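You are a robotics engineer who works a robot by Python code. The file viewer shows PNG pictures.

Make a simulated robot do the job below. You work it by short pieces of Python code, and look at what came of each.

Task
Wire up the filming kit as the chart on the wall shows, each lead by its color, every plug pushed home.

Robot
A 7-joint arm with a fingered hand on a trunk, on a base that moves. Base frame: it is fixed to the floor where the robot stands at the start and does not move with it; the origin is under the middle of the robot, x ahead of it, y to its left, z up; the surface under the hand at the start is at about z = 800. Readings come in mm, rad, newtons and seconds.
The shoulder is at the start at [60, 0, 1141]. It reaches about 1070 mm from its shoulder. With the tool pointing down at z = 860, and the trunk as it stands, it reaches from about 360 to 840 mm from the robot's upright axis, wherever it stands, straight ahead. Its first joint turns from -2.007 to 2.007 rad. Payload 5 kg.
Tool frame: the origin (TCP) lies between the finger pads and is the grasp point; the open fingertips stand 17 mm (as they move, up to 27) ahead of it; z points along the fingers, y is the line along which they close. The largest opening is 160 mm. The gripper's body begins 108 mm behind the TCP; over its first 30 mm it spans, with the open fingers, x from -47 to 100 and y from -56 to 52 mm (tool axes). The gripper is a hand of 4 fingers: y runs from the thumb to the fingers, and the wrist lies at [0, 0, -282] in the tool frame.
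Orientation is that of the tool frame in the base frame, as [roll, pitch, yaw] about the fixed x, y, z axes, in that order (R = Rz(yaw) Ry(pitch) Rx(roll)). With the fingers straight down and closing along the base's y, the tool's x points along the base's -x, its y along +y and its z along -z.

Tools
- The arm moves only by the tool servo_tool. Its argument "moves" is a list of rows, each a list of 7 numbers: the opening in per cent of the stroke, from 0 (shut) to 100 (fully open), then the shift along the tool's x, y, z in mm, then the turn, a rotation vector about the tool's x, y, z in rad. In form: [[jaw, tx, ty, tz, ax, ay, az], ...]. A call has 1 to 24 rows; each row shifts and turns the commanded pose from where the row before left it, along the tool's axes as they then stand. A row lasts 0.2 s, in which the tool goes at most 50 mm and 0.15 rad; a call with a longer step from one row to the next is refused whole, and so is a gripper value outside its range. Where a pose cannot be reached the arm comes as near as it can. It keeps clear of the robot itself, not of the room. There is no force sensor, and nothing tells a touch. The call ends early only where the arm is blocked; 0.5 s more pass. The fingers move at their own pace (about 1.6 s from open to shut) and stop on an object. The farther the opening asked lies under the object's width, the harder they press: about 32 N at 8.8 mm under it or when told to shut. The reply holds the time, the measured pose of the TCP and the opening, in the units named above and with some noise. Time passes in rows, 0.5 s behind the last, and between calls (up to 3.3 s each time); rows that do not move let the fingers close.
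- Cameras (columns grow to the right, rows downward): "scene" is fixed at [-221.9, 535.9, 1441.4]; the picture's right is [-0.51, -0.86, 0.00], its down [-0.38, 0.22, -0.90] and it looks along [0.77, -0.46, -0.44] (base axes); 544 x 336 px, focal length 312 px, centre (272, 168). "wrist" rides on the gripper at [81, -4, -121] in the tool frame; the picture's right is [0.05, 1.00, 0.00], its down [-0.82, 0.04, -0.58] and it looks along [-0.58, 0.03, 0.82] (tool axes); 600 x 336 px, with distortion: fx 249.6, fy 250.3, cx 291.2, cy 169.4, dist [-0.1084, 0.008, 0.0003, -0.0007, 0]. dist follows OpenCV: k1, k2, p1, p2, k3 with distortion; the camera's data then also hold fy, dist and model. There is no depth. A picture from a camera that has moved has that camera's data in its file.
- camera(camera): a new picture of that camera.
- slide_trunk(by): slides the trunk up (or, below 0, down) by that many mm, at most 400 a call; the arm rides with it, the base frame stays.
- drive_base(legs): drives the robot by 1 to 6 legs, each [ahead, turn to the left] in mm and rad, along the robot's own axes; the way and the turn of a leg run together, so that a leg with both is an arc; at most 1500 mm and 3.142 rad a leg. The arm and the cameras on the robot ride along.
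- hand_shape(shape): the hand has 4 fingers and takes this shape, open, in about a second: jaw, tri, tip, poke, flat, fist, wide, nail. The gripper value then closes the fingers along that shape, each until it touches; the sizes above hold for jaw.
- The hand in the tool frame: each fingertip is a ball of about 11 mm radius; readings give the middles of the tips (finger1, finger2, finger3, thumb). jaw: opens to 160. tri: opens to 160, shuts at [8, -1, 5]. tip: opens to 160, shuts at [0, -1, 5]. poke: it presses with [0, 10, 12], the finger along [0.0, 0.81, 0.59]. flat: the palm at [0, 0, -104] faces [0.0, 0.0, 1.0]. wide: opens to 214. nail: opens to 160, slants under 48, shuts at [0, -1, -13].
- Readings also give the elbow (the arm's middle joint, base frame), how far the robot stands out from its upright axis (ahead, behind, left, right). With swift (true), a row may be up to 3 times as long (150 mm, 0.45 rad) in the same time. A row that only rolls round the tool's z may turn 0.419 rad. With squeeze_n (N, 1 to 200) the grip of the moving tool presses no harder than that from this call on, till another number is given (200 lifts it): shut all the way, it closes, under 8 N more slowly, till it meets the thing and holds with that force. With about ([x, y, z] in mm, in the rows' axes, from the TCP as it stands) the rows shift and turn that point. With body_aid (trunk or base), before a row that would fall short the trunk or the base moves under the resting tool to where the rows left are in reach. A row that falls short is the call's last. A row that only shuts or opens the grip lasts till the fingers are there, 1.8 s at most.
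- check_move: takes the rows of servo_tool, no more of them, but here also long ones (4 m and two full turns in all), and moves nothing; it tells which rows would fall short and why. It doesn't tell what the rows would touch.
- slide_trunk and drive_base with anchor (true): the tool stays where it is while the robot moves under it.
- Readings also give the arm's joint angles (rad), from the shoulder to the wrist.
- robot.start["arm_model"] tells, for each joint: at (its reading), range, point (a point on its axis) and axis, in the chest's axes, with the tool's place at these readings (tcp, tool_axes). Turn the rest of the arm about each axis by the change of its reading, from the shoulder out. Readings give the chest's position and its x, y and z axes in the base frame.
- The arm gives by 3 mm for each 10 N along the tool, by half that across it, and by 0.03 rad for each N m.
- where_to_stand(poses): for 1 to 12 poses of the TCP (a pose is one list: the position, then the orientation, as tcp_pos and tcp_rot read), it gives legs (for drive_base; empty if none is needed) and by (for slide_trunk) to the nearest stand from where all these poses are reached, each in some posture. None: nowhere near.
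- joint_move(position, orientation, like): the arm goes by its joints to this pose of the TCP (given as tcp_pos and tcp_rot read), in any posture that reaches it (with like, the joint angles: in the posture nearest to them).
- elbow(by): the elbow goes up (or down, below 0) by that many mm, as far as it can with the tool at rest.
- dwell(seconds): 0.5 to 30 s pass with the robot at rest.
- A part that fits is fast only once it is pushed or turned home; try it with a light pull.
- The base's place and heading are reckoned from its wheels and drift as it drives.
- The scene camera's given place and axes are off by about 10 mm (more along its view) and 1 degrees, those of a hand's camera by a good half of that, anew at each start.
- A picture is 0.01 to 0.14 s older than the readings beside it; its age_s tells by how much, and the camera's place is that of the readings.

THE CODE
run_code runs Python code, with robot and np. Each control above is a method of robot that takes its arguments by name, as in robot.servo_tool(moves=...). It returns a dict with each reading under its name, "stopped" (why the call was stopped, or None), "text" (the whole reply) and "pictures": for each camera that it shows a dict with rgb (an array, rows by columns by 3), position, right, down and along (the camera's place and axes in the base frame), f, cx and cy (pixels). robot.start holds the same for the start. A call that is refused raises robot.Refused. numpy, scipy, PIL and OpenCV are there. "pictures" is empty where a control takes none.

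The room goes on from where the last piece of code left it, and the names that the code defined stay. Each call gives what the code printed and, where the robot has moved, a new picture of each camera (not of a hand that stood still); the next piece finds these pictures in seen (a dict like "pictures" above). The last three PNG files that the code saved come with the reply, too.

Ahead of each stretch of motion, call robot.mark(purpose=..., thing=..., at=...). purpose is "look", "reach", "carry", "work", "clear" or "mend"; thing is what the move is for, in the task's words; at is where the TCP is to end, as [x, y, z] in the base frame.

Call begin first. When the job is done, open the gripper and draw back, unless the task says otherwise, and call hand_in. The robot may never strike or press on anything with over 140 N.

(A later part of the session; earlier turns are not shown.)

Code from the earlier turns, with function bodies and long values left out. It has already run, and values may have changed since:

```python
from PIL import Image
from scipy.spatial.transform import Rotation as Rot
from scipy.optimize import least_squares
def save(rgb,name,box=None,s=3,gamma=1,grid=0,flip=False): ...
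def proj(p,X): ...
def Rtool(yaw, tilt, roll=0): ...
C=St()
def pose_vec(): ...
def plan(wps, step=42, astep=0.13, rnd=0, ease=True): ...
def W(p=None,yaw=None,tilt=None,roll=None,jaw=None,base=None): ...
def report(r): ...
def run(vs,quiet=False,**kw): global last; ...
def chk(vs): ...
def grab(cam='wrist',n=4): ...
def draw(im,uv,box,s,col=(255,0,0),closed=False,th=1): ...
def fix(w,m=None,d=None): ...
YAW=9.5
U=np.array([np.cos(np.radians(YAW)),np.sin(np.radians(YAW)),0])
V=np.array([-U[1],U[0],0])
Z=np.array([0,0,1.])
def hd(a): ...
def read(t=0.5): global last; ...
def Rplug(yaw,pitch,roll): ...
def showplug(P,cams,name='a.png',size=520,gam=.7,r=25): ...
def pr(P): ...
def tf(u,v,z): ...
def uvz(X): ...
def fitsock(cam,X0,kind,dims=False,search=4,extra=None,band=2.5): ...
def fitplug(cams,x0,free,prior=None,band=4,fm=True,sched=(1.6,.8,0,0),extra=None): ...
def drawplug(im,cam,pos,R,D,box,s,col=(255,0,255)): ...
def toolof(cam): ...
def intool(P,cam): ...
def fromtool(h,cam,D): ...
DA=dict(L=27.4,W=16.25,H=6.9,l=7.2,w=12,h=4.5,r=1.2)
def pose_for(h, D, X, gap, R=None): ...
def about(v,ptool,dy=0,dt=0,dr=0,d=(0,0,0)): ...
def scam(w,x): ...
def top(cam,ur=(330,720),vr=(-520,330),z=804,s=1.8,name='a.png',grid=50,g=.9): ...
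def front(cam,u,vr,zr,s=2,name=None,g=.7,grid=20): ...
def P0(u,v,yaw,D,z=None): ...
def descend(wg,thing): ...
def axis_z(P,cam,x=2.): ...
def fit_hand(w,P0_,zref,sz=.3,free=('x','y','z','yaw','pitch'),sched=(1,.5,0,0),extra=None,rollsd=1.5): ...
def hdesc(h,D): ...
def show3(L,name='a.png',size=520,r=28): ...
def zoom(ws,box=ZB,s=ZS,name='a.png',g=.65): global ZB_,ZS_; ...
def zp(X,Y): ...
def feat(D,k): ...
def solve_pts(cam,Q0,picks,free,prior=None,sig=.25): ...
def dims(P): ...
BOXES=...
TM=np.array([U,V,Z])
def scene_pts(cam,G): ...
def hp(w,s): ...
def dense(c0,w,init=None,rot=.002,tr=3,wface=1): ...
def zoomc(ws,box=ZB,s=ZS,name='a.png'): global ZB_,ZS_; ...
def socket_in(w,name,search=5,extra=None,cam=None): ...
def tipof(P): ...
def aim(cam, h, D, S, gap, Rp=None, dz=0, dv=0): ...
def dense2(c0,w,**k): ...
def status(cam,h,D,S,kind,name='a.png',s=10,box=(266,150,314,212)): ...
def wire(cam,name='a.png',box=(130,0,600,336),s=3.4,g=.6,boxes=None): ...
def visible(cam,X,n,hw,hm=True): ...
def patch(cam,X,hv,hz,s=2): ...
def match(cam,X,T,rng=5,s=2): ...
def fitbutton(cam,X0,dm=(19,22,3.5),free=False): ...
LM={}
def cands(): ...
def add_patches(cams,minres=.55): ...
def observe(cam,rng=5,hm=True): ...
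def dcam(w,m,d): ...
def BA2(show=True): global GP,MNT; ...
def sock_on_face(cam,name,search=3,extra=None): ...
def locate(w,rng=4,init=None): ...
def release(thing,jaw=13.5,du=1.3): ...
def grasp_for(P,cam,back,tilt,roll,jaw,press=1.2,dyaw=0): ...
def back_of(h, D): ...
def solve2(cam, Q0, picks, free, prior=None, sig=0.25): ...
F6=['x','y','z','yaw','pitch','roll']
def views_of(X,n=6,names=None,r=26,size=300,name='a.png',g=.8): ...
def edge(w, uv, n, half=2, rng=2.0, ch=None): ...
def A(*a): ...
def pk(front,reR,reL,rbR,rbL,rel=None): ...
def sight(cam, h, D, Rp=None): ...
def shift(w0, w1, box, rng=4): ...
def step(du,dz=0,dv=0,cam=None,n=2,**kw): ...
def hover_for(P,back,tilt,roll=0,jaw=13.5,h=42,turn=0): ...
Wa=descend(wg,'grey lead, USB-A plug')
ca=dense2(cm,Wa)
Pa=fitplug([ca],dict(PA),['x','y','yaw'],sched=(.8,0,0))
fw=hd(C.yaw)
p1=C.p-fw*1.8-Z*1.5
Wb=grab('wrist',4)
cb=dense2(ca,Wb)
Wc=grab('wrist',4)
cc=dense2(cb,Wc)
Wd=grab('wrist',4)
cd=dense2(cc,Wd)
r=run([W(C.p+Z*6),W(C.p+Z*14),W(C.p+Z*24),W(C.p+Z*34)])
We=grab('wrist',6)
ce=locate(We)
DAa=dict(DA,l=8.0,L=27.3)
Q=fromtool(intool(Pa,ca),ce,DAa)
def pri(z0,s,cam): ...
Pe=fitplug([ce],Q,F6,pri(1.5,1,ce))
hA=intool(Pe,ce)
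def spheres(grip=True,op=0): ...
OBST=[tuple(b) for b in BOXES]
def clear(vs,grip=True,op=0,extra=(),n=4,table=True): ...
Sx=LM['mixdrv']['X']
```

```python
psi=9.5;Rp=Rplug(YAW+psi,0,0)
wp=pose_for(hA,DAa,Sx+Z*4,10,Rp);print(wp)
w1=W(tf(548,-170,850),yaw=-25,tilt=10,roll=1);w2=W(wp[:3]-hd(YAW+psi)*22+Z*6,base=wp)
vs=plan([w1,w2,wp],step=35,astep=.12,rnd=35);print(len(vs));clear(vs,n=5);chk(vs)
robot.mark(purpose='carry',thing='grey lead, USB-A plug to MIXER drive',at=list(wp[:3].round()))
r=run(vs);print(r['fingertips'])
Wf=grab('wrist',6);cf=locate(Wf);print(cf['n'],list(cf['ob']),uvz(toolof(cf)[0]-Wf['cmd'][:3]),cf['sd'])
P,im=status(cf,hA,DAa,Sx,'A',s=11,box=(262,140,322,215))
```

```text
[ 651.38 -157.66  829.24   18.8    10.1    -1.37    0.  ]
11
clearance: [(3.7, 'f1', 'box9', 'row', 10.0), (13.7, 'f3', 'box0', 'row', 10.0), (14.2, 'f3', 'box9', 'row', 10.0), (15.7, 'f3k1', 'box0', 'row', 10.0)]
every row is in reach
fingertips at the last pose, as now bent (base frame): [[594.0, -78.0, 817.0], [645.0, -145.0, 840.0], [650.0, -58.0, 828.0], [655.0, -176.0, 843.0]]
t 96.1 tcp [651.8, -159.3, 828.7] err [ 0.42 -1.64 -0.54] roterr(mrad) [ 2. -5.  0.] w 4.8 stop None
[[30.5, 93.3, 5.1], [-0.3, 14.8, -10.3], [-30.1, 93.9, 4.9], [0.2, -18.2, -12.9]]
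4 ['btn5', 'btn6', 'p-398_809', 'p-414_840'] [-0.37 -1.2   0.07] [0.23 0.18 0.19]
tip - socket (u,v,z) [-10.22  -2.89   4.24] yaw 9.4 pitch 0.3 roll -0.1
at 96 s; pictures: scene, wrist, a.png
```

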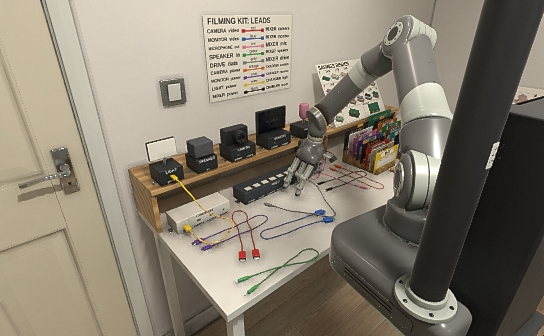

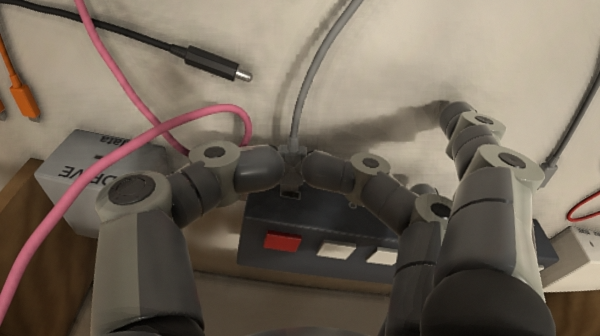

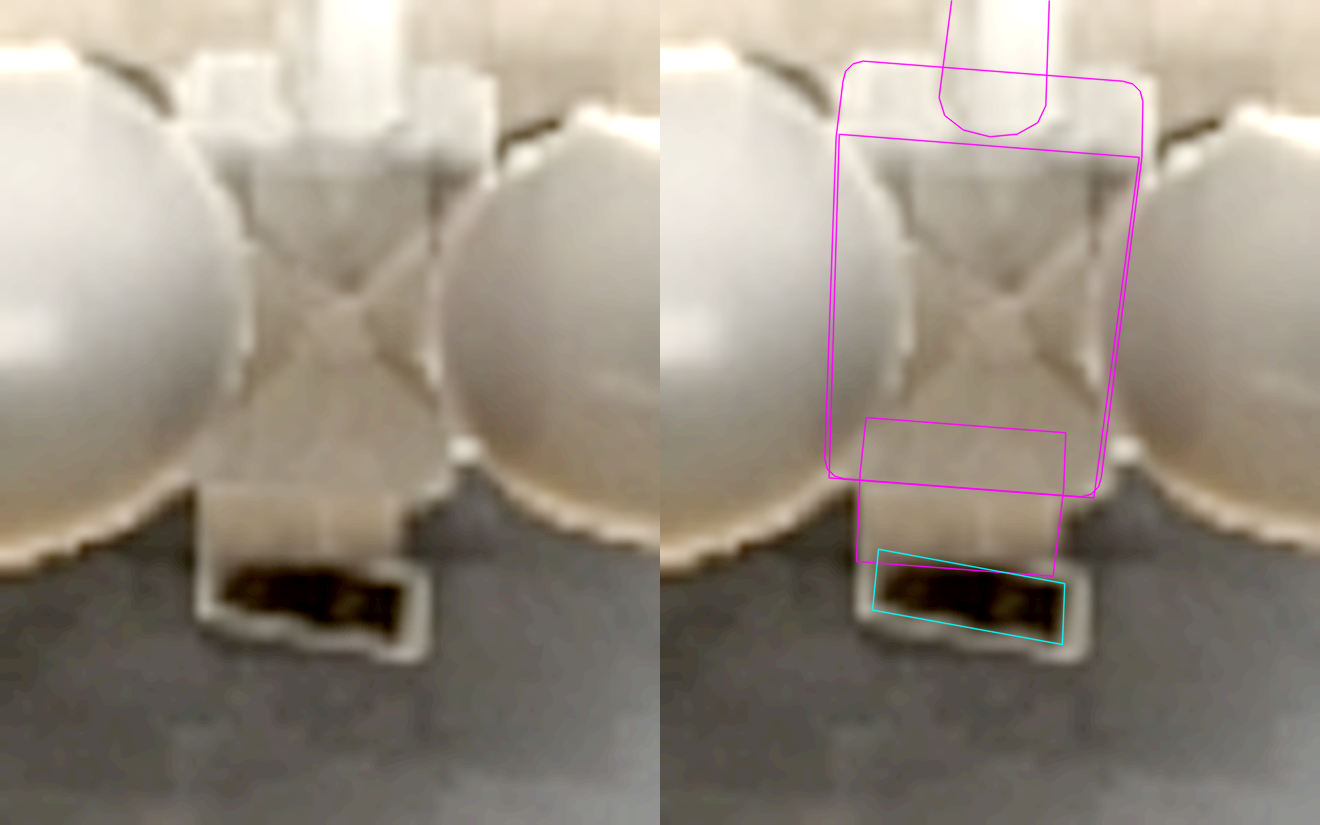

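```python
def edgefit(ws,h,D,spec,z0,sz=.3,extra=None,show='a.png',box=(268,138,314,200),s=12,its=2,rng=1.3,free=()):
    # ws: pictures with the plug fixed in the hand. spec: list of (picture index, point on plug, edge direction on plug)
    cams=[fix(w) for w in ws];c0=cams[0];Q=fromtool(h,c0,D)
    for it in range(its):
        M=[];sp=spec(Q)
        for i,p,t in sp:
            p=np.array(p,float);X=Q['pos']+Q['R']@p;uv=proj(c0,X);tt=proj(c0,X+Q['R']@np.array(t,float))-uv;tt/=np.linalg.norm(tt);n=np.array([-tt[1],tt[0]])
            M.append((edge(ws[i],uv,n,1.5,rng),n))
        fr=F6+list(free);P={k:v for k,v in Q.items() if np.isscalar(v)}
        def res(x):
            q=dict(P);q.update(zip(fr,x));q['pos'],q['R']=pr(q)
            r=[(proj(c0,q['pos']+q['R']@np.array(p,float))-uv)@n/.25 for (i,p,t),(uv,n) in zip(spec(q),M)]
            hh=intool(q,c0);y,pp_,rr=Rot.from_matrix(np.diag([-1.,1,-1])@hh[1]).as_euler('ZYX',degrees=True)
            return np.r_[r,(axis_z(q,c0)-z0)/sz,y/2,rr/2.5,[(q[k]-D[k])/.3 for k in free],extra(q) if extra else []]
        so=least_squares(res,[P[k] for k in fr],loss='soft_l1');P.update(zip(fr,so.x));P['pos'],P['R']=pr(P);Q=P
    h2=intool(Q,c0);hdesc(h2,Q);print('res',np.round(so.fun[:len(M)]*.25,1),'sd',np.round(np.sqrt(np.diag(np.linalg.pinv(so.jac.T@so.jac))),2),{k:round(Q[k],2) for k in free})
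    if show:
        ims=[]
        for j,w in enumerate(ws):
            im=save(w['rgb'],None,box,s,.6);drawplug(im,c0,Q['pos'],Q['R'],Q,box,s)
            for (i,p,t),(uv,n) in zip(sp,M):
                if i==j: draw(im,[uv,uv+.02],box,s,(0,255,0),th=3)
            ims.append(im)
        Image.fromarray(np.hstack(ims)).save(show)
    return h2,{k:Q[k] for k in D if np.isscalar(D[k]) and k not in F6}
EY,EX=(0,1,0),(1,0,0)
def specA(D):
    L,Wd,H,l,w,h=[D[k] for k in 'L W H l w h'.split()];o=[]
    for y in(-4,0,4): o+=[(0,(l,y,h/2),EY),(0,(0,y,H/2),EY),(1,(-L,y,H/2),EY)]
    for sg in(-1,1): o+=[(0,(l*.7,sg*w/2,h/2),EX),(0,(-L,sg*Wd/2,0),(0,0,1)),(1,(-L,sg*Wd/2,0),(0,0,1)),(0,(-L,sg*5.8,-H/2),EY),(1,(-L,sg*5.8,-H/2),EY)]
    o+=[(0,(-1,Wd/2,H/2-.5),EX),(1,(l*.7,-w/2,h/2),EX),(1,(l*.7,w/2,h/2),EX)]
    return o
print(shift(We,Wf,(283,176,298,190)),shift(We,Wf,(280,152,300,172)))
hA2,DAa2=edgefit([We,Wf],hA,DAa,specA,1.2,free=('l','H','W','w'))
```

```text
(array([-1.84, -4.26]), np.float32(0.673)) (array([ 6.41, -5.63]), np.float32(0.319))
front [-21.46  -1.11   5.63] tip [-29.13  -1.05   7.08] rel yaw 0.5 pitch -10.7 roll -0.8
res [-0.1 -0.2  0.1  0.  -0.1  1.3  0.2  0.1 -0.3  0.  -1.1  0.2 -0.7  0.4 -0.1 -0.2  1.1 -0.6  0.2 -0.1 -0.   0.1] sd [0.22 0.2  0.29 0.31 0.43 1.29 0.26 0.21 0.19 0.16] {'l': np.float64(7.8), 'H': np.float64(6.81), 'W': np.float64(16.38), 'w': np.float64(12.03)}
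at 96 s; pictures: a.png
```

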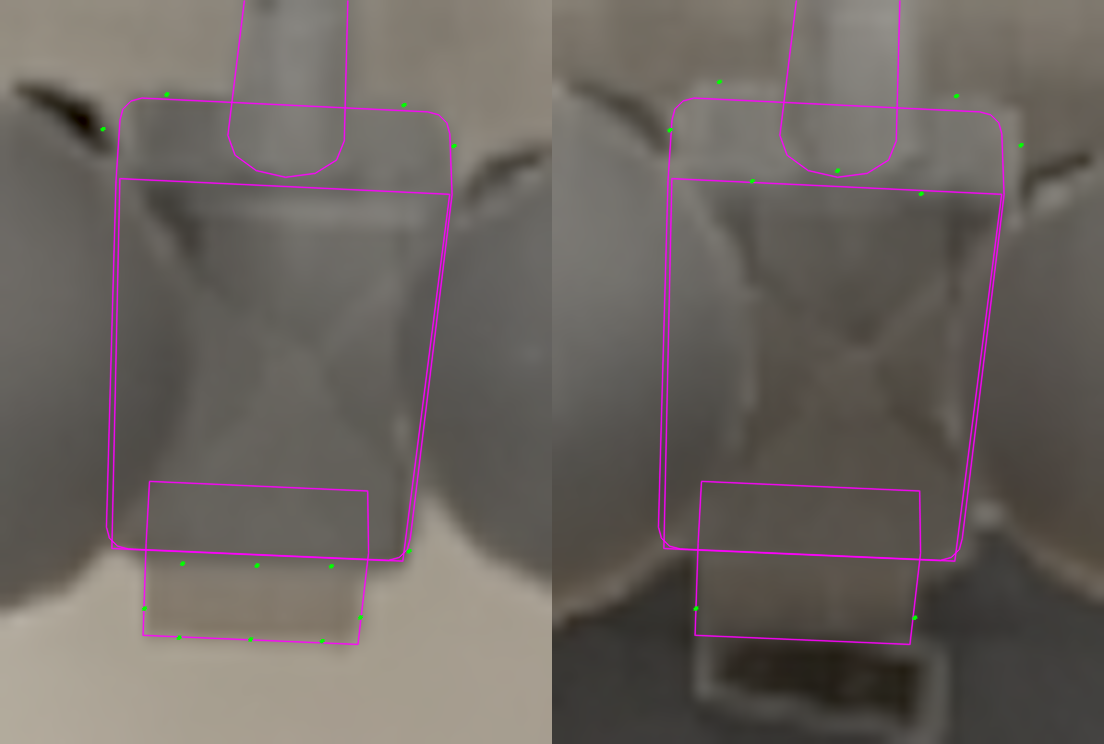

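```python
hA,DAa=hA2,dict(DAa,**{k:DAa2[k] for k in('l','H','W','w')})
f=fitsock(cf,Sx,'A',search=0,extra=lambda cam,G:G[:,1]>191.5);print('socket fit',f['x'],f['r2'])
Sx=Sx+V*f['x'][0]+Z*f['x'][1]*.7
fw=hd(YAW+psi);d=sight(cf,hA,DAa,Rp);print(uvz(d))
w1=aim(cf,hA,DAa,Sx-fw*1-2.5*d,0,Rp);print(w1,uvz(w1[:3]-C.p));clear(w1)
r=run(plan([w1],step=4,astep=.03,ease=False))
Wg=grab('wrist',6);cg=dense2(cf,Wg);print(cg['dev'],cg['drot'],cg['q'])
P,im=status(cg,hA,DAa,Sx,'A',s=14,box=(266,165,316,205));print('want',uvz(-fw*1-2.5*d))
```

```text
socket fit [ 0.19 -0.15] 0.8524623511898217
[ 0.75  0.15 -0.64]
[ 658.1  -153.88  826.8    18.59   10.38    0.92    0.  ] [ 7.26  2.63 -2.44]
clearance: [(4.9, 'f1', 'box9', 'row', 0.0), (6.0, 'f3', 'box0', 'row', 0.0), (8.7, 'f3k1', 'box0', 'row', 0.0), (15.7, 'f3', 'box9', 'row', 0.0)]
t 97.2 tcp [657.9, -155.5, 827.7] err [-0.2  -1.62  0.9 ] roterr(mrad) [-1.  1.  1.] w 4.8 stop None
[-0.05  0.01  1.5 ] [-1.16  5.47  1.74] 0.5966257452964783
tip - socket (u,v,z) [-2.93 -0.49  2.89] yaw 9.6 pitch -0.3 roll -0.0
want [-2.87 -0.54  1.6 ]
at 97 s; pictures: scene, wrist, a.png
```

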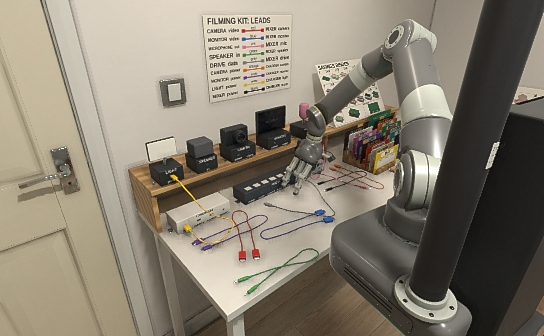

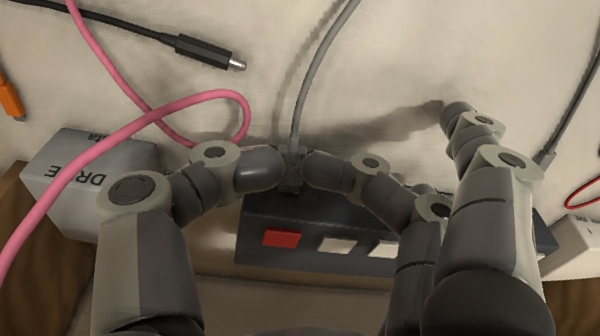

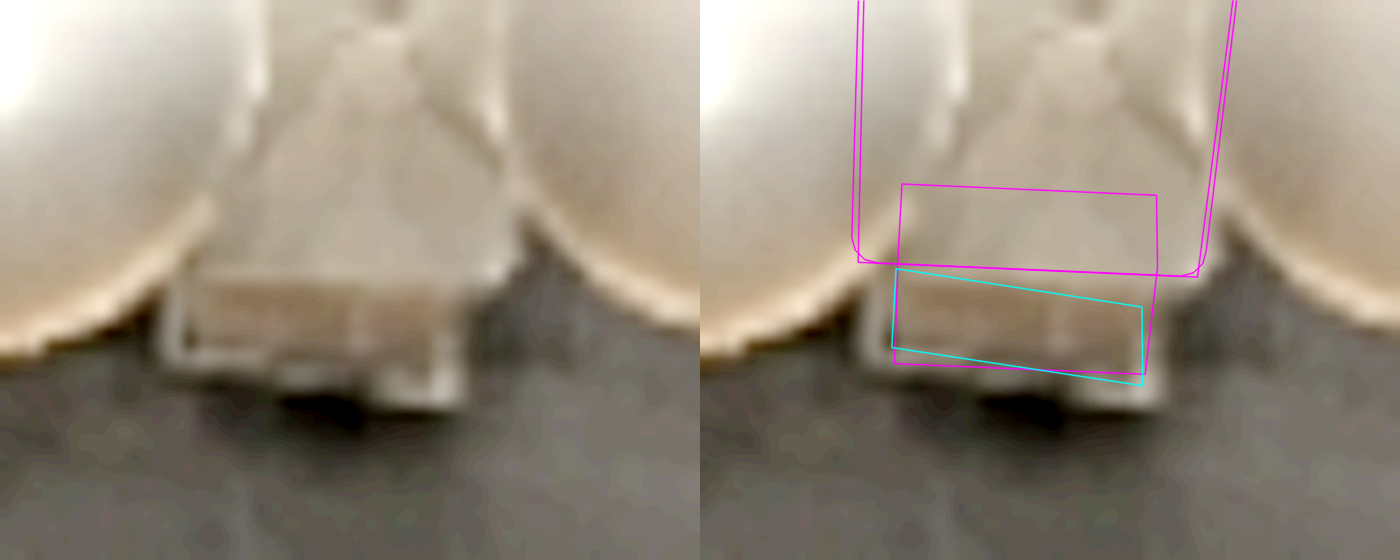

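```python
cg_=locate(Wg,init=cg);print(cg_['n'],uvz(cg_['position']-cg['position']),uvz(tipof(fromtool(hA,cg_,DAa))-Sx))
robot.mark(purpose='work',thing='grey lead, USB-A plug into MIXER drive',at=list((C.p+U*11-Z*3).round()))
def goto_tip(P,X,cam,n=1,**kw):
    dd=uvz(X-tipof(P));p0=C.p.copy();r=run([W(p0+(X-tipof(P))*(i+1)/n) for i in range(n)],quiet=True,**kw)
    w=grab('wrist',5);c=dense2(cam,w);print('cmd',dd,'dev',c['dev'],'drot',c['drot'],'q %.2f'%c['q'],'w',r['gripper_width']);return w,c
Wh,ch=goto_tip(P,Sx-fw*1.2+Z*.1,cg)
P,im=status(ch,hA,DAa,Sx,'A',s=14,box=(266,165,316,205))
ch_=locate(Wh,init=ch);print(ch_['n'],uvz(tipof(fromtool(hA,ch_,DAa))-Sx))
```

```text
3 [-0.17 -0.03  0.28] [-3.35 -0.32  2.96]
cmd [ 1.75  0.29 -2.79] dev [ 0.17 -0.29  1.25] drot [ 0.89 -4.75  1.3 ] q 0.66 w 4.7
tip - socket (u,v,z) [-1.01 -0.45  1.49] yaw 9.7 pitch -0.0 roll -0.0
6 [-1.06  0.1   1.49]
at 99 s; pictures: scene, wrist, a.png
```

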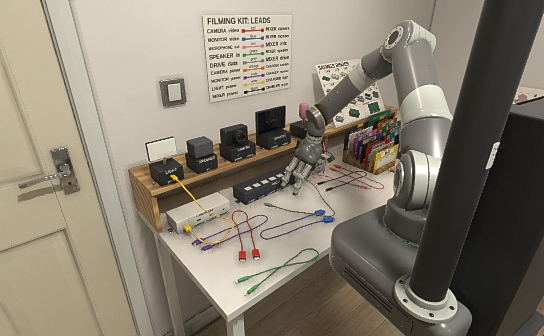

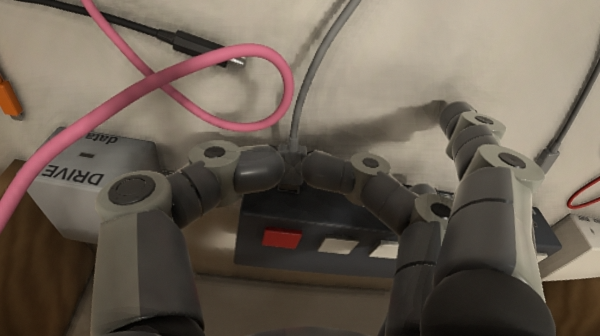

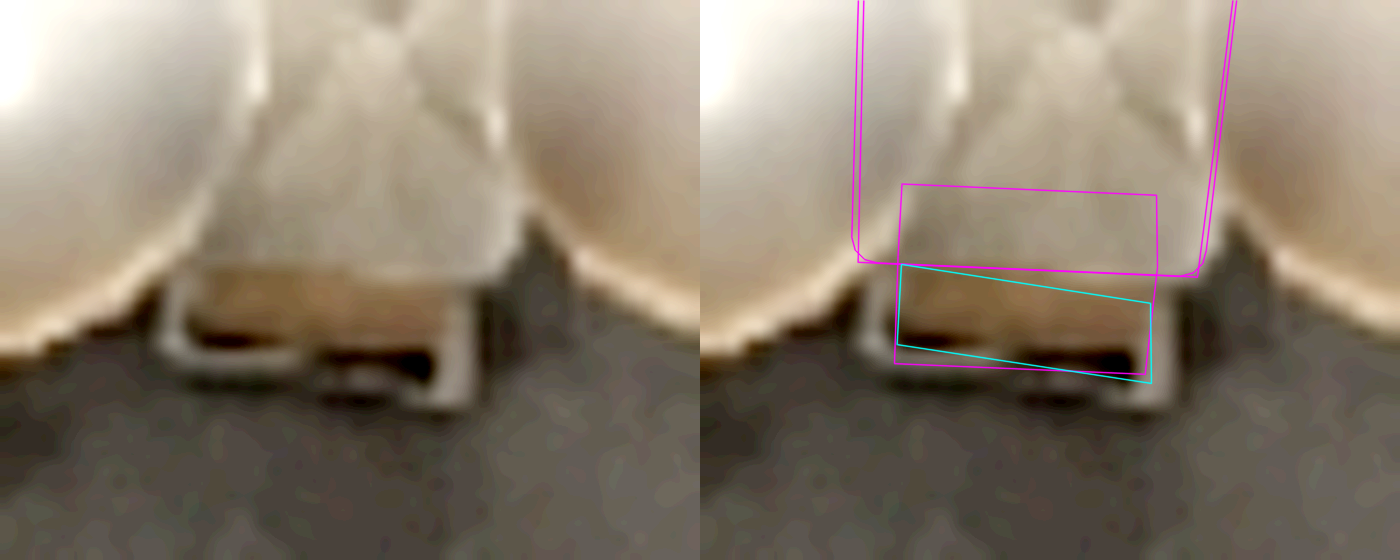

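```python
report(last)
Wi,ci=step(3.5*np.cos(np.radians(psi)),0,.5,ch,2)
P,im=status(ci,hA,DAa,Sx,'A',s=14,box=(266,165,316,205),name=None);report(last)
ci_=locate(Wi,init=ci);print(ci_['n'],uvz(tipof(fromtool(hA,ci_,DAa))-Sx))
zoom([Wg,Wh,Wi],(268,138,314,200),11,'a.png',.55)
```

```text
t 97.7 tcp [660.0, -155.7, 826.8] err [ 0.22 -2.4   2.79] roterr(mrad) [-2. -0.  1.] w 4.7 stop None
moved [ 0.82  0.27 -0.88] dev [-2.63 -0.23 -0.88] drot [ 0.99  2.12 -0.36] q 0.38 w 4.8 [[30.5, 93.3, 5.1], [-0.3, 14.8, -10.3], [-30.1, 93.9, 4.9], [0.2, -18.2, -12.9]]
tip - socket (u,v,z) [-0.19 -0.19  0.55] yaw 9.6 pitch -0.2 roll 0.1
t 99.8 tcp [660.8, -153.2, 826.2] err [-2.3  -0.96  2.19] roterr(mrad) [ 1. -1. -2.] w 4.8 stop None
6 [-0.29  0.27  0.66]
at 100 s; pictures: scene, wrist, a.png
```

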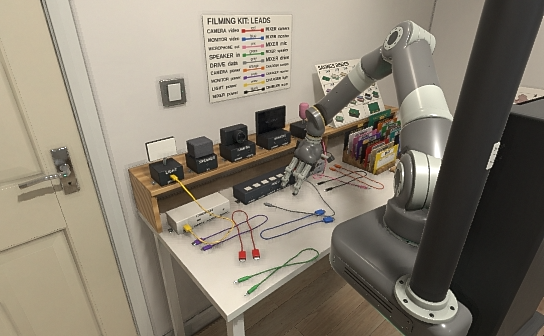

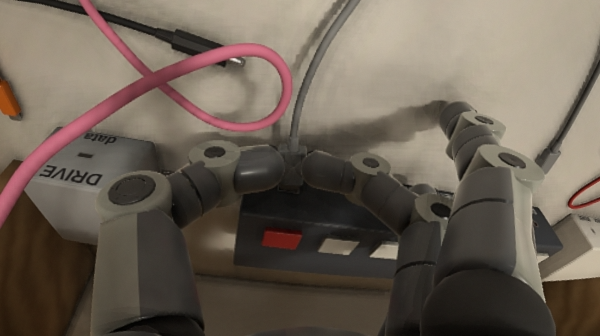

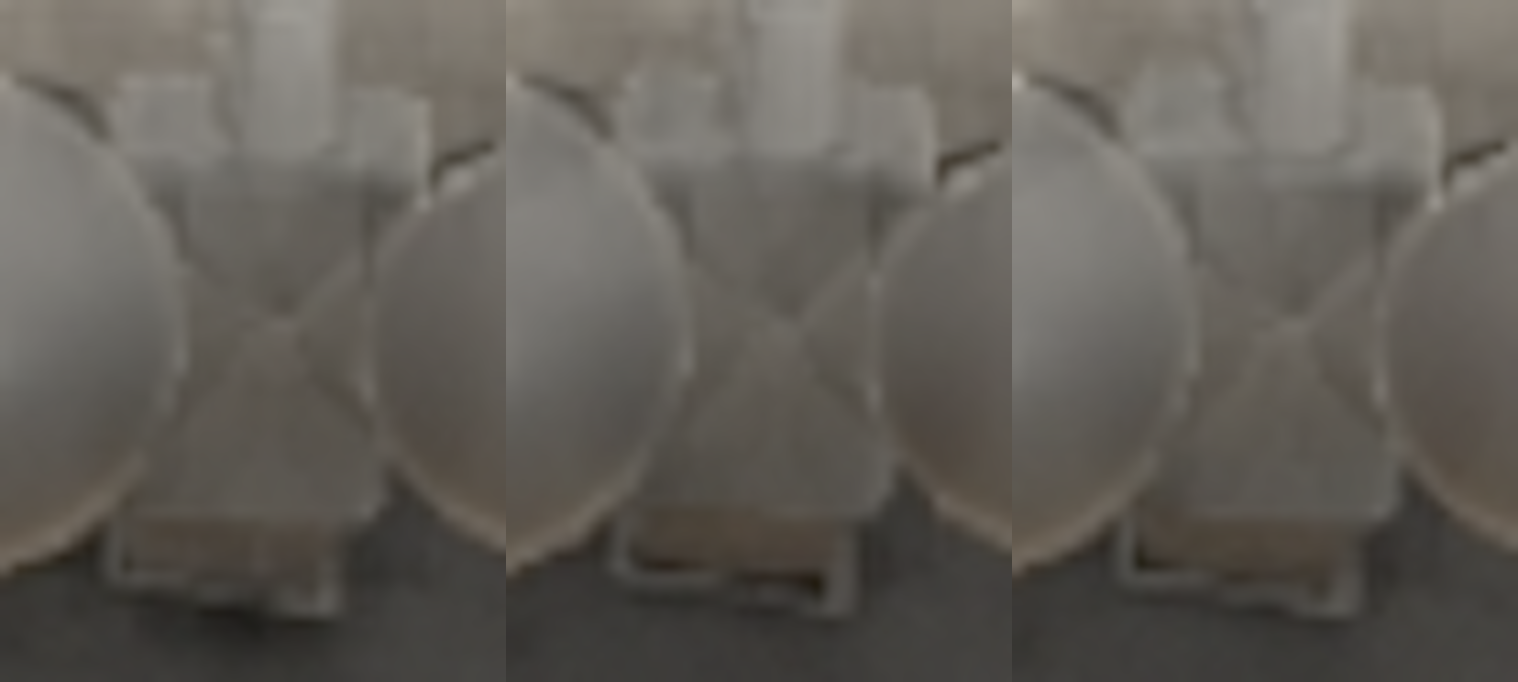

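```python
Wj,cj=step(3,0,.4,ci,2)
P,im=status(cj,hA,DAa,Sx,'A',s=14,box=(266,165,316,205),name=None);report(last)
cj_=locate(Wj,init=cj);print(cj_['n'],uvz(tipof(fromtool(hA,cj_,DAa))-Sx));clear(W(toolof(cj)[0]))
zoom([Wh,Wi,Wj],(268,138,314,200),11,'a.png',.55)
```

```text
moved [ 1.03 -0.15  0.11] dev [-1.97 -0.55  0.11] drot [-0.64  1.17 -0.99] q 0.40 w 4.8 [[30.5, 93.3, 5.1], [-0.3, 14.8, -10.3], [-30.1, 93.9, 4.9], [0.2, -18.2, -12.9]]
tip - socket (u,v,z) [ 0.84 -0.37  0.62] yaw 9.6 pitch -0.2 roll 0.0
t 100.5 tcp [662.5, -154.0, 826.7] err [-3.49 -2.65  2.69] roterr(mrad) [-0.  1. -3.] w 4.8 stop None
6 [0.64 0.12 0.71]
clearance: [(2.7, 'f3', 'box0', 'row', 0.0), (4.1, 'f1', 'box9', 'row', 0.0), (5.3, 'f3k1', 'box0', 'row', 0.0), (14.9, 'f3', 'box9', 'row', 0.0)]
at 101 s; pictures: scene, wrist, a.png
```

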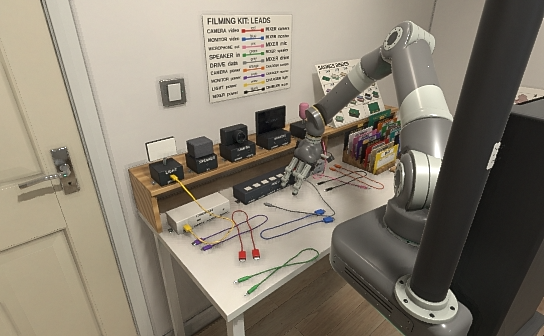

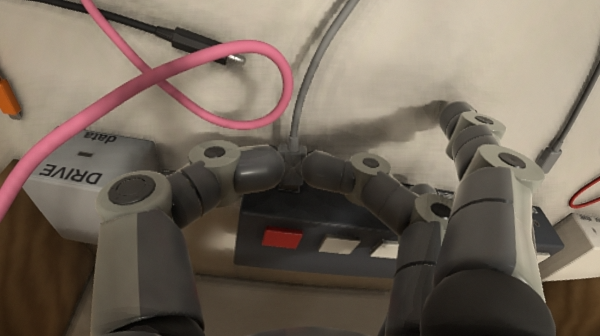

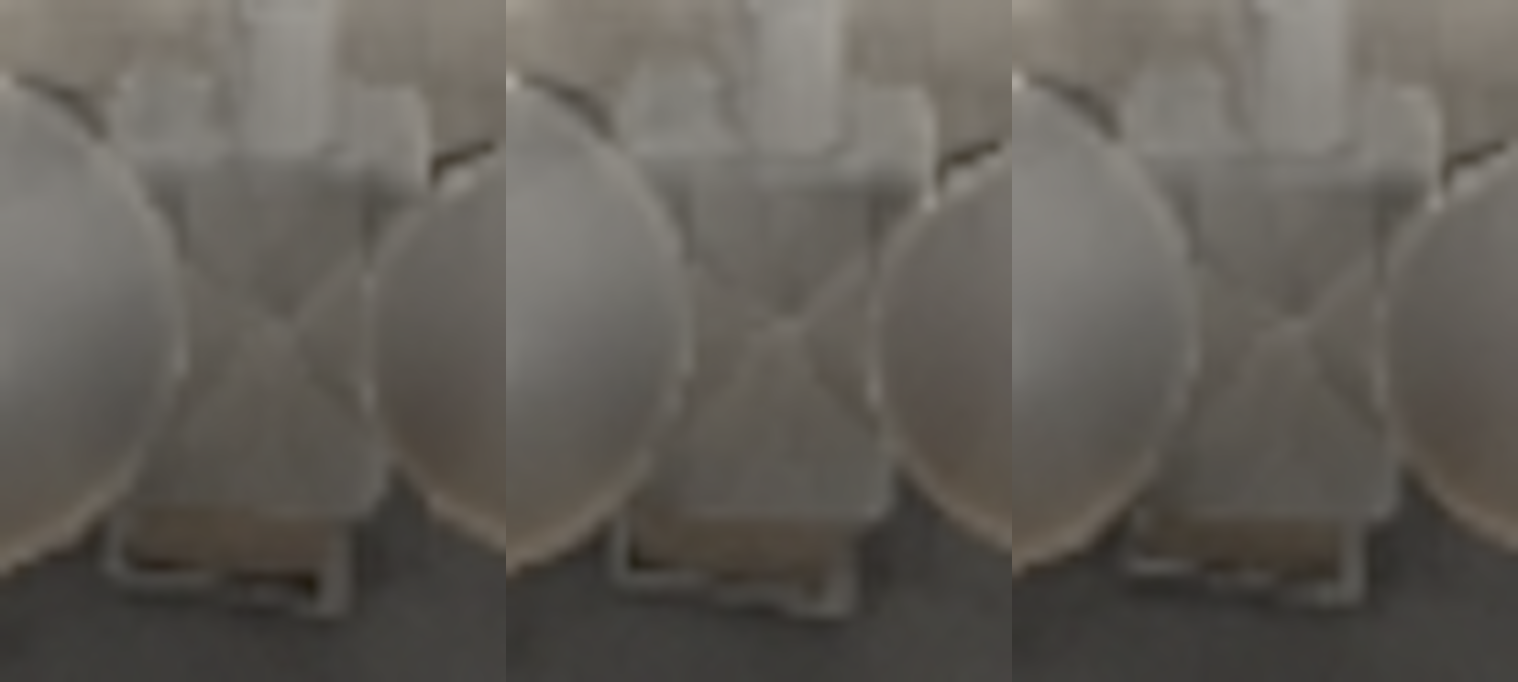

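```python
Wk,ck=step(2,0,.4,cj,2)
P,im=status(ck,hA,DAa,Sx,'A',s=14,box=(266,165,316,205),name=None);report(last)
ck_=locate(Wk,init=ck);print(ck_['n'],uvz(tipof(fromtool(hA,ck_,DAa))-Sx));clear(W(toolof(ck)[0]))
zoom([Wi,Wj,Wk],(268,138,314,200),11,'a.png',.55)
```

```text
moved [ 0.9  -0.16 -0.09] dev [-1.1  -0.56 -0.09] drot [-0.35  0.53 -0.29] q 0.41 w 4.8 [[30.5, 93.3, 5.1], [-0.3, 14.8, -10.3], [-30.1, 93.9, 4.9], [0.2, -18.2, -12.9]]
tip - socket (u,v,z) [ 1.75 -0.54  0.52] yaw 9.6 pitch -0.3 roll 0.0
t 101.1 tcp [662.8, -152.7, 825.4] err [-5.1  -2.08  1.39] roterr(mrad) [-0.  1. -3.] w 4.8 stop None
6 [ 1.58 -0.02  0.61]
clearance: [(1.8, 'f3', 'box0', 'row', 0.0), (4.0, 'f1', 'box9', 'row', 0.0), (4.5, 'f3k1', 'box0', 'row', 0.0), (14.4, 'th', 'box0', 'row', 0.0)]
at 101 s; pictures: scene, wrist, a.png
```

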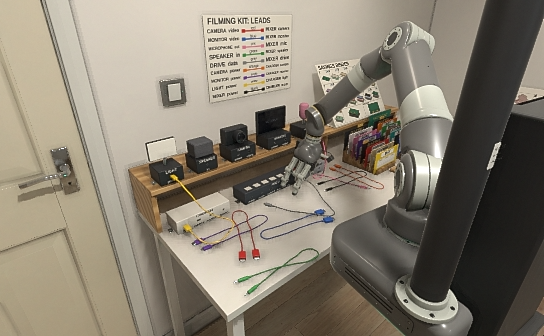

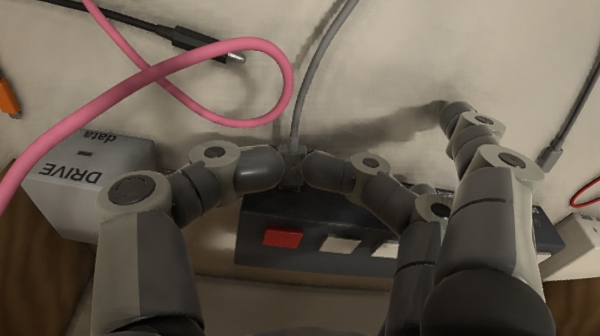

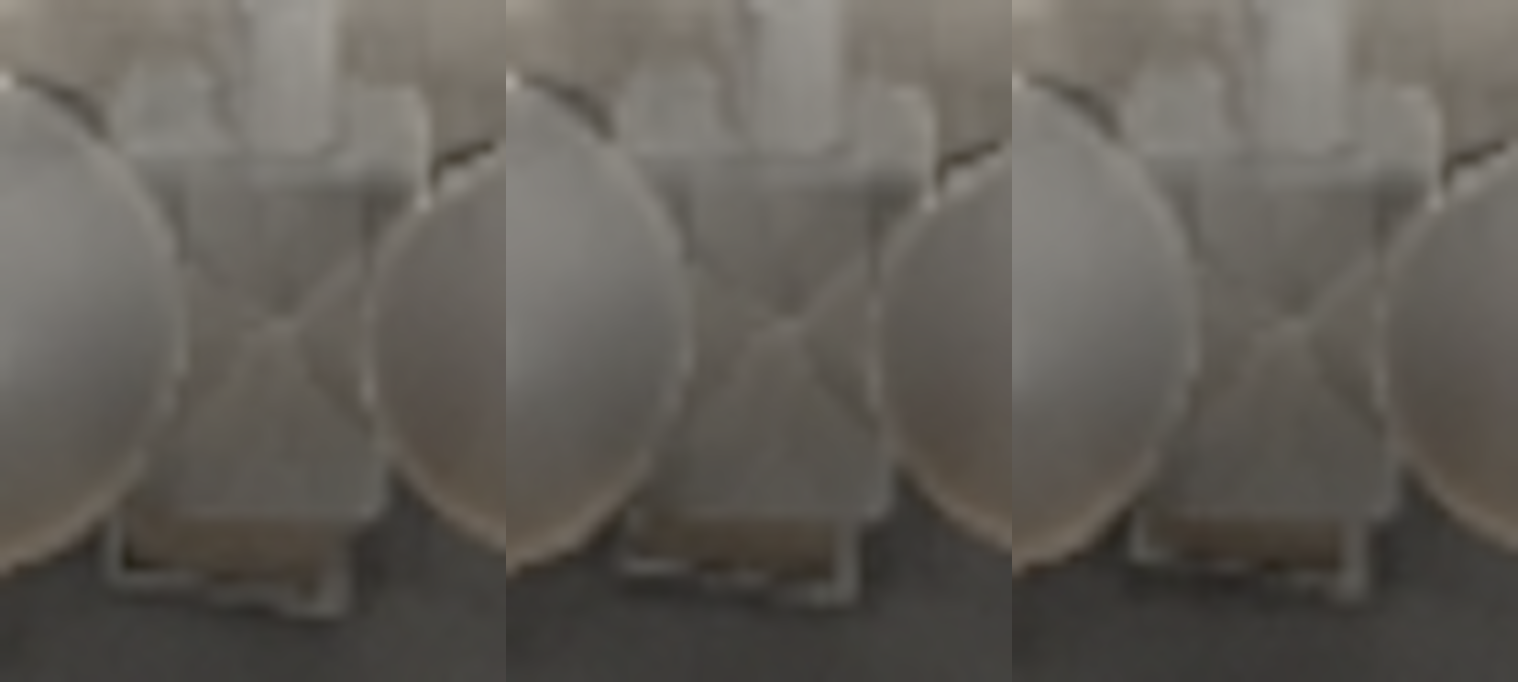

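```python
PIN=np.array([0,-1.,1.2])
r=run([W(C.p-U*5.2+Z*.9-V*.6)],quiet=True)
v0=pose_vec();v1=about(v0,PIN,dy=3.0,d=V*3.6)
r=run([v0,v0+(v1-v0)*.33,v0+(v1-v0)*.67,v1],squeeze_n=6);print(r['fingertips'])
Wl=grab('wrist',5);cl=dense2(ck,Wl);print(cl['dev'],cl['drot'],cl['q'],uvz(toolof(cl)[0]-toolof(ck)[0]))
cl_=locate(Wl,init=cl);print(cl_['n'],uvz(cl_['position']-cl['position']));clear(W(toolof(cl)[0]))
zoom([Wk,Wl],(262,128,320,200),11,'a.png',.55)
```

```text
t 102.9 tcp [662.2, -151.7, 825.7] err [-0.03 -3.15  0.79] roterr(mrad) [-2.  3. -5.] w 5.7 stop None
[[30.5, 93.3, 5.1], [-0.3, 14.8, -10.3], [-30.1, 93.9, 4.9], [0.0, -19.3, -11.5]]
[ 4.55 -1.68 -0.2 ] [ 1.63 -0.77  0.93] 0.6139424443244934 [-0.54  0.99  0.7 ]
7 [0.42 1.91 0.86]
clearance: [(4.7, 'f1', 'box9', 'row', 0.0), (7.5, 'f3', 'box0', 'row', 0.0), (9.5, 'f3k1', 'box0', 'row', 0.0), (13.6, 'thk1', 'box0', 'row', 0.0)]
at 103 s; pictures: scene, wrist, a.png
```

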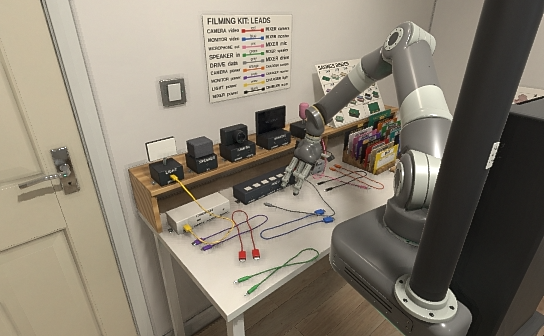

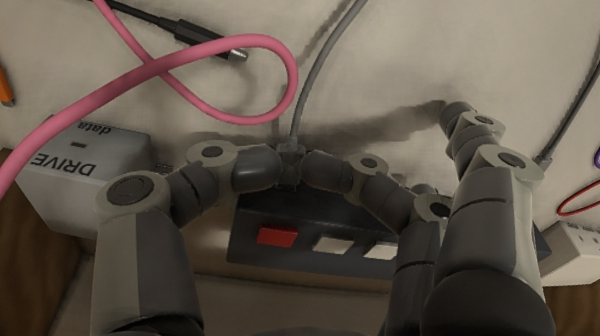

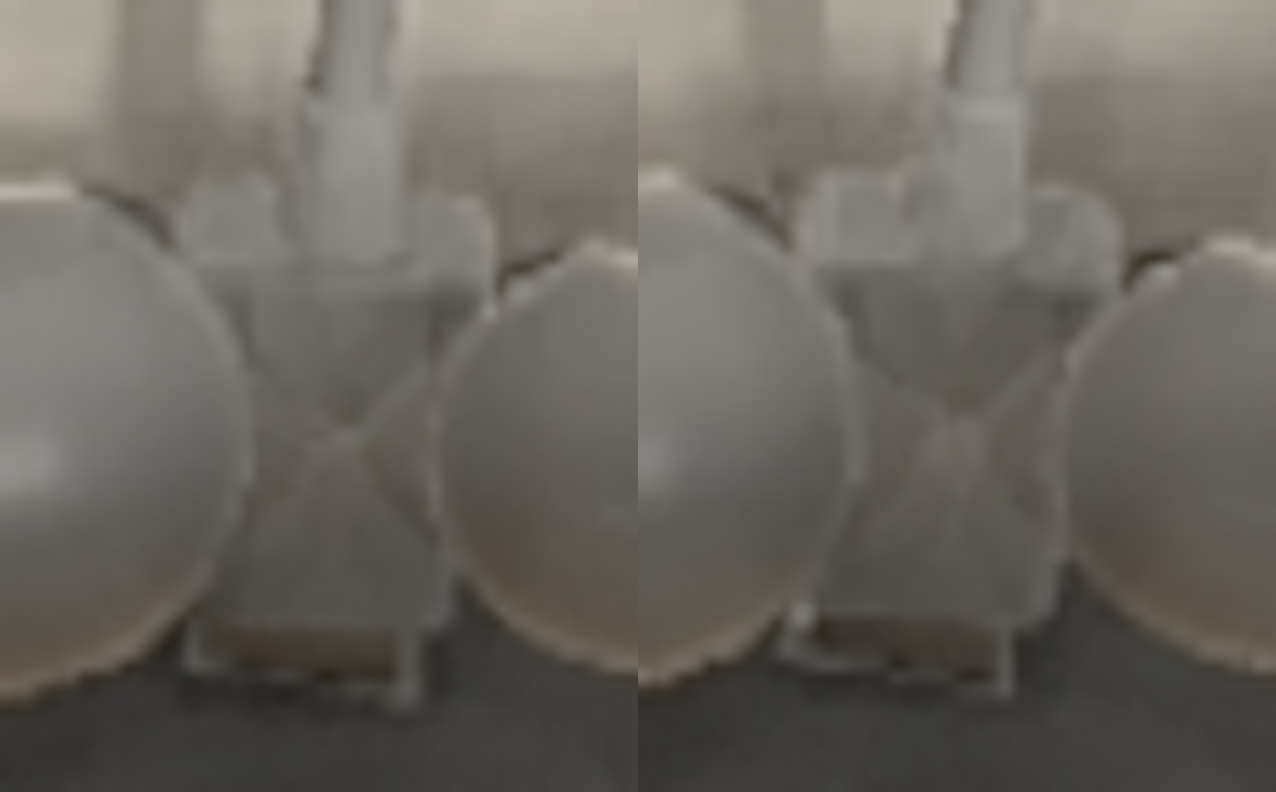

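```python
r=run([W(),W()],squeeze_n=6);print(r['fingertips'])
Wm=grab('wrist',5);cm=dense2(cl,Wm);print(cm['dev'],cm['drot'],cm['q'],uvz(toolof(cm)[0]-toolof(ck)[0]))
zoom([Wl,Wm],(262,128,320,200),11,'a.png',.55)
print(r['text'])
```

```text
t 103.4 tcp [662.0, -151.4, 825.5] err [-0.23 -2.85  0.59] roterr(mrad) [-2.  3. -5.] w 5.7 stop None
[[30.5, 93.3, 5.1], [-0.3, 14.8, -10.3], [-30.1, 93.9, 4.9], [0.0, -19.3, -11.5]]
[-0.21  0.23 -0.35] [ 1.47 -1.26  1.44] 0.35121577978134155 [-0.74  1.22  0.36]
clock: 103.4
tcp_pos: [662.0, -151.4, 825.5]
tcp_rot: [3.126, 0.178, -2.772]
gripper_width: 5.7
shape: nail
fingertips: [[30.5, 93.3, 5.1], [-0.3, 14.8, -10.3], [-30.1, 93.9, 4.9], [0.0, -19.3, -11.5]]
joint angles: [0.737, 0.899, 0.6, 1.66, -0.768, 0.73, -2.028]
elbow: [311.7, -202.9, 1359.2]
joints allow a turn about the tool's z of: [6.283, -1.047]
trunk travel left (down, up): [-750.0, 240.0]
robot x, y, heading: [-5.2, 2.2, -0.0]
stands out: [700.0, 302.0, 345.0, 345.0]
chest position: [-0.6, -0.6, 1139.4]
chest axes: [[1.0, 0.0, -0.0001], [0.0, 1.0, 0.0005], [0.0001, -0.0005, 1.0]]
at 103 s; pictures: scene, wrist, a.png
```

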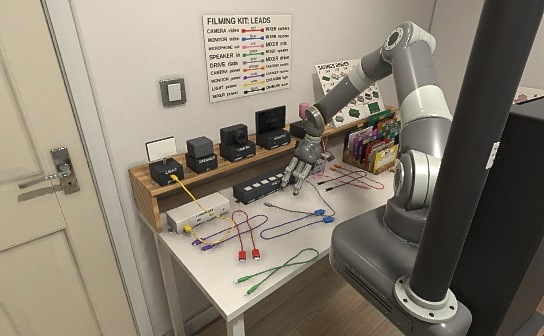

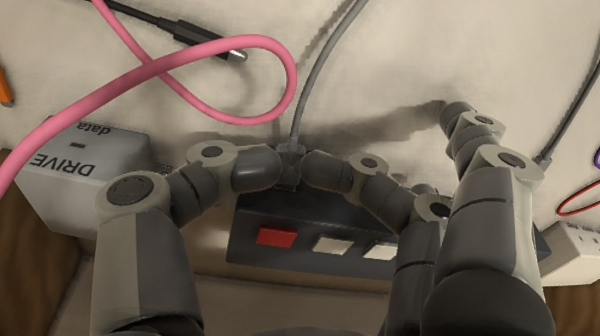

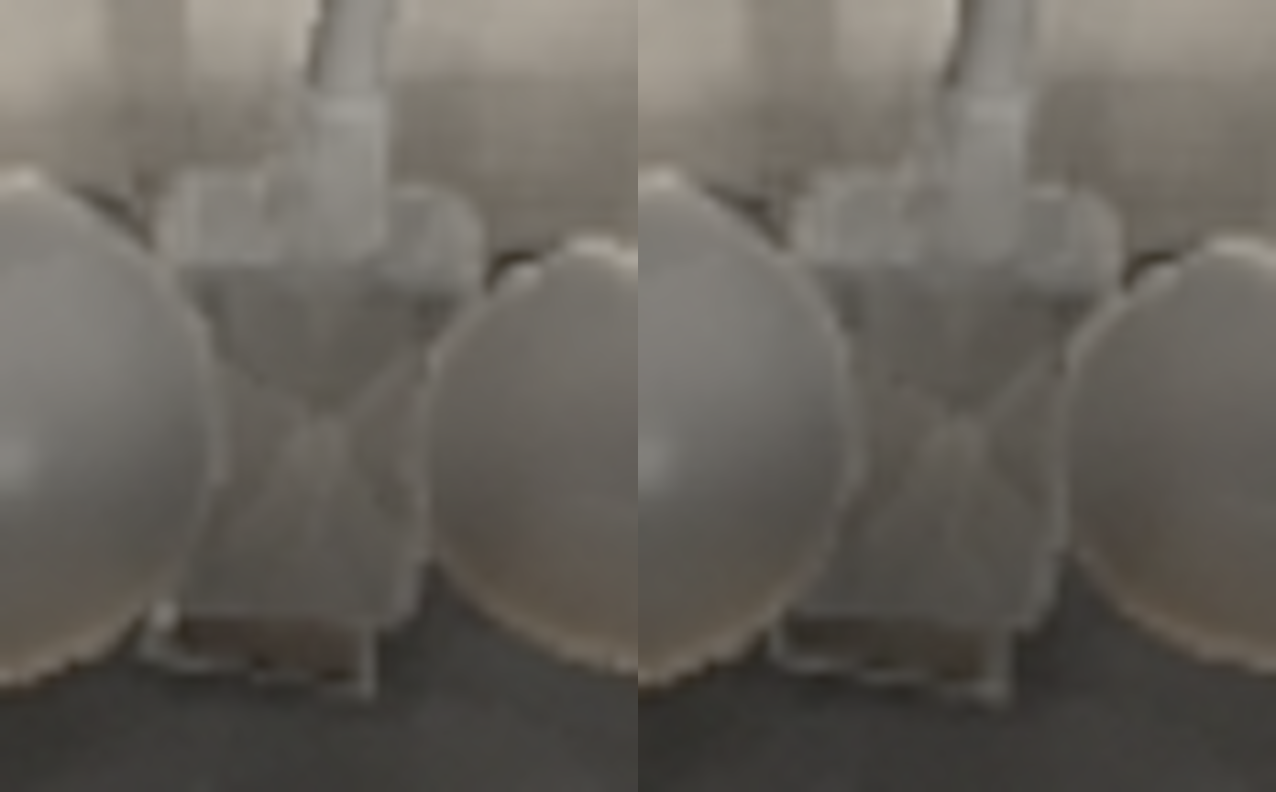

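```python
r=run([W(jaw=7.5),W(jaw=7.5)],squeeze_n=200);print(r['fingertips'])
Wn=grab('wrist',5);cn=dense2(cm,Wn);print(cn['dev'],cn['drot'],cn['q'],uvz(toolof(cn)[0]-toolof(ck)[0]))
zoom([Wm,Wn],(262,128,320,200),11,'a.png',.55)
```

```text
t 104.7 tcp [661.7, -149.0, 825.6] err [-0.53 -0.45  0.69] roterr(mrad) [-2.  4.  1.] w 12.5 stop None
[[30.3, 119.5, -9.9], [0.1, 17.5, -10.7], [-30.7, 117.5, -9.0], [-0.1, -19.4, -13.7]]
[ 0.11  2.85 -0.49] [1.56 1.74 5.65] 0.5285149812698364 [-0.63  4.07 -0.14]
at 105 s; pictures: scene, wrist, a.png
```

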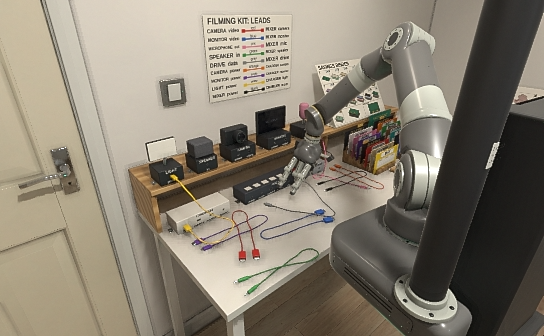

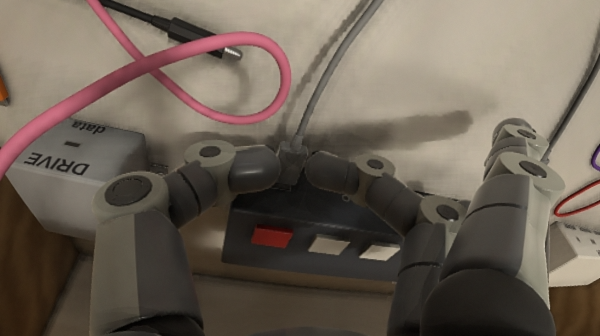

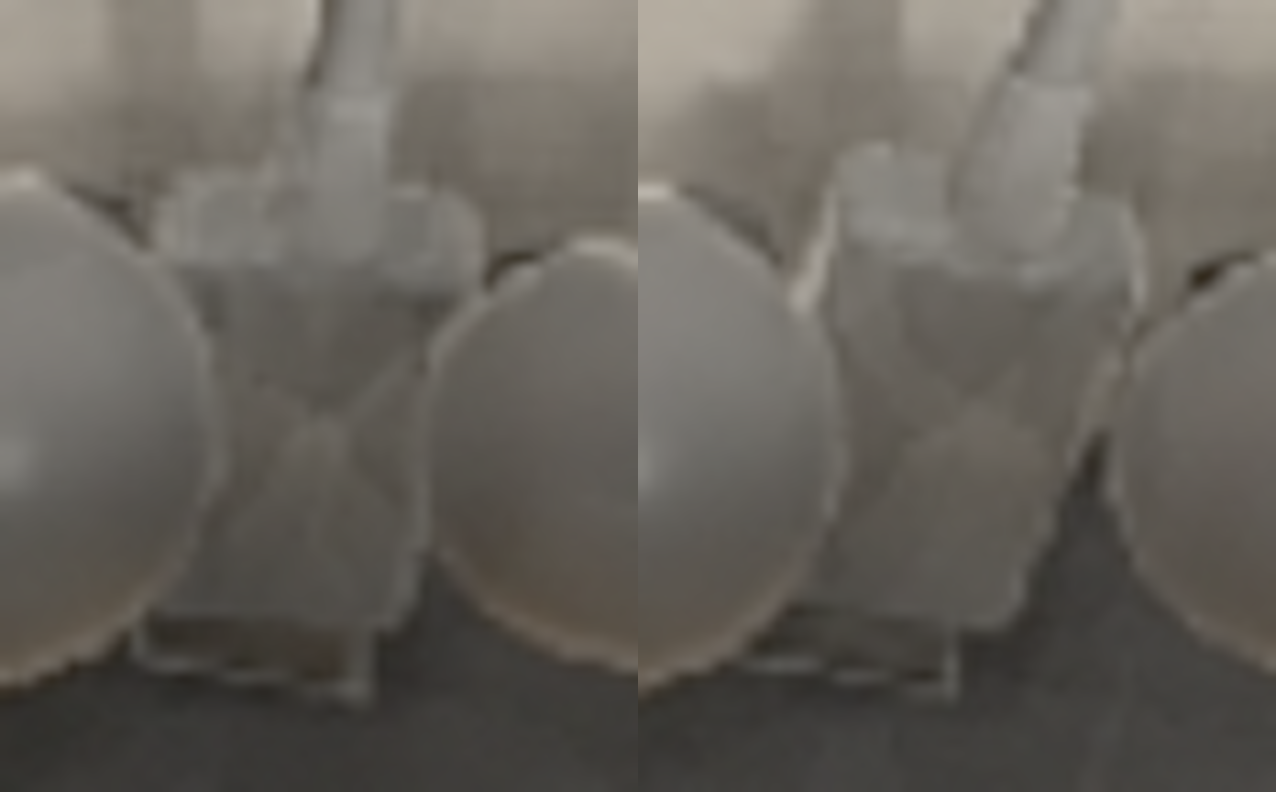

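```python
zoom([Wm,Wn],(262,128,320,200),11,'a.png',.55)
cn_=locate(Wn,init=cn);print(cn_['n'],list(cn_['ob']),uvz(cn_['position']-cn['position']))
Q=fromtool(hA,cn,DAa)
def insock(S,s=.25):
    def f(Q):
        ax=Q['R'][:,0];t=((S-Q['pos'])@U)/(ax@U);e=uvz(Q['pos']+ax*t-S);return [e[1]/s,e[2]/s,Q['roll']/2]
    return f
Pn=solve2(cn,Q,[('reL',zp(1143,287),(1,1)),('reR',zp(836,226),(1,1)),('rbR',zp(850,143),(1,1)),('rbL',zp(1135,203),(1,1)),('frL',zp(1015,632),(1,1)),('rel',zp(1052,85),(1,.3))],F6,insock(Sx))
print('tip',uvz(tipof(Pn)-Sx),Pn['yaw']-YAW,Pn['pitch'],Pn['roll'],Pn['rms'],Pn['sd']);hn=intool(Pn,cn);hdesc(hn,Pn);print(back_of(hn,Pn),axis_z(Pn,cn))
print('pinch',uvz(toolof(cn)[0]+toolof(cn)[1]@PIN-Sx));clear(W(toolof(cn)[0]+U*6.5))
showplug(Pn,[cn],'b.png',700)
```

```text
7 ['btn5', 'btn6', 'drive', 'p-398_809', 'p-414_840', 'p-398_840', 'p-382_840'] [0.71 2.27 1.1 ]
tip [0.38 0.16 0.57] 2.4129597127639126 1.783363340459804 1.6829890017488223 0.5071833119029262 {'x': 0.35, 'y': 0.18, 'z': 0.24, 'yaw': 0.26, 'pitch': 0.69, 'roll': 0.67}
front [-20.04  -4.62   5.41] tip [-27.64  -5.99   6.55] rel yaw -10.2 pitch -8.4 roll -1.3
(np.float64(4.843700938130997), np.float64(14.264631574686621)) 2.1160463518412036
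pinch [-28.17  -1.1    0.88]
clearance: [(1.1, 'f3', 'box0', 'row', 0.0), (3.2, 'f3k1', 'box0', 'row', 0.0), (3.9, 'f1', 'box9', 'row', 0.0), (6.5, 'thk1', 'box0', 'row', 0.0)]
at 105 s; pictures: a.png, b.png
```

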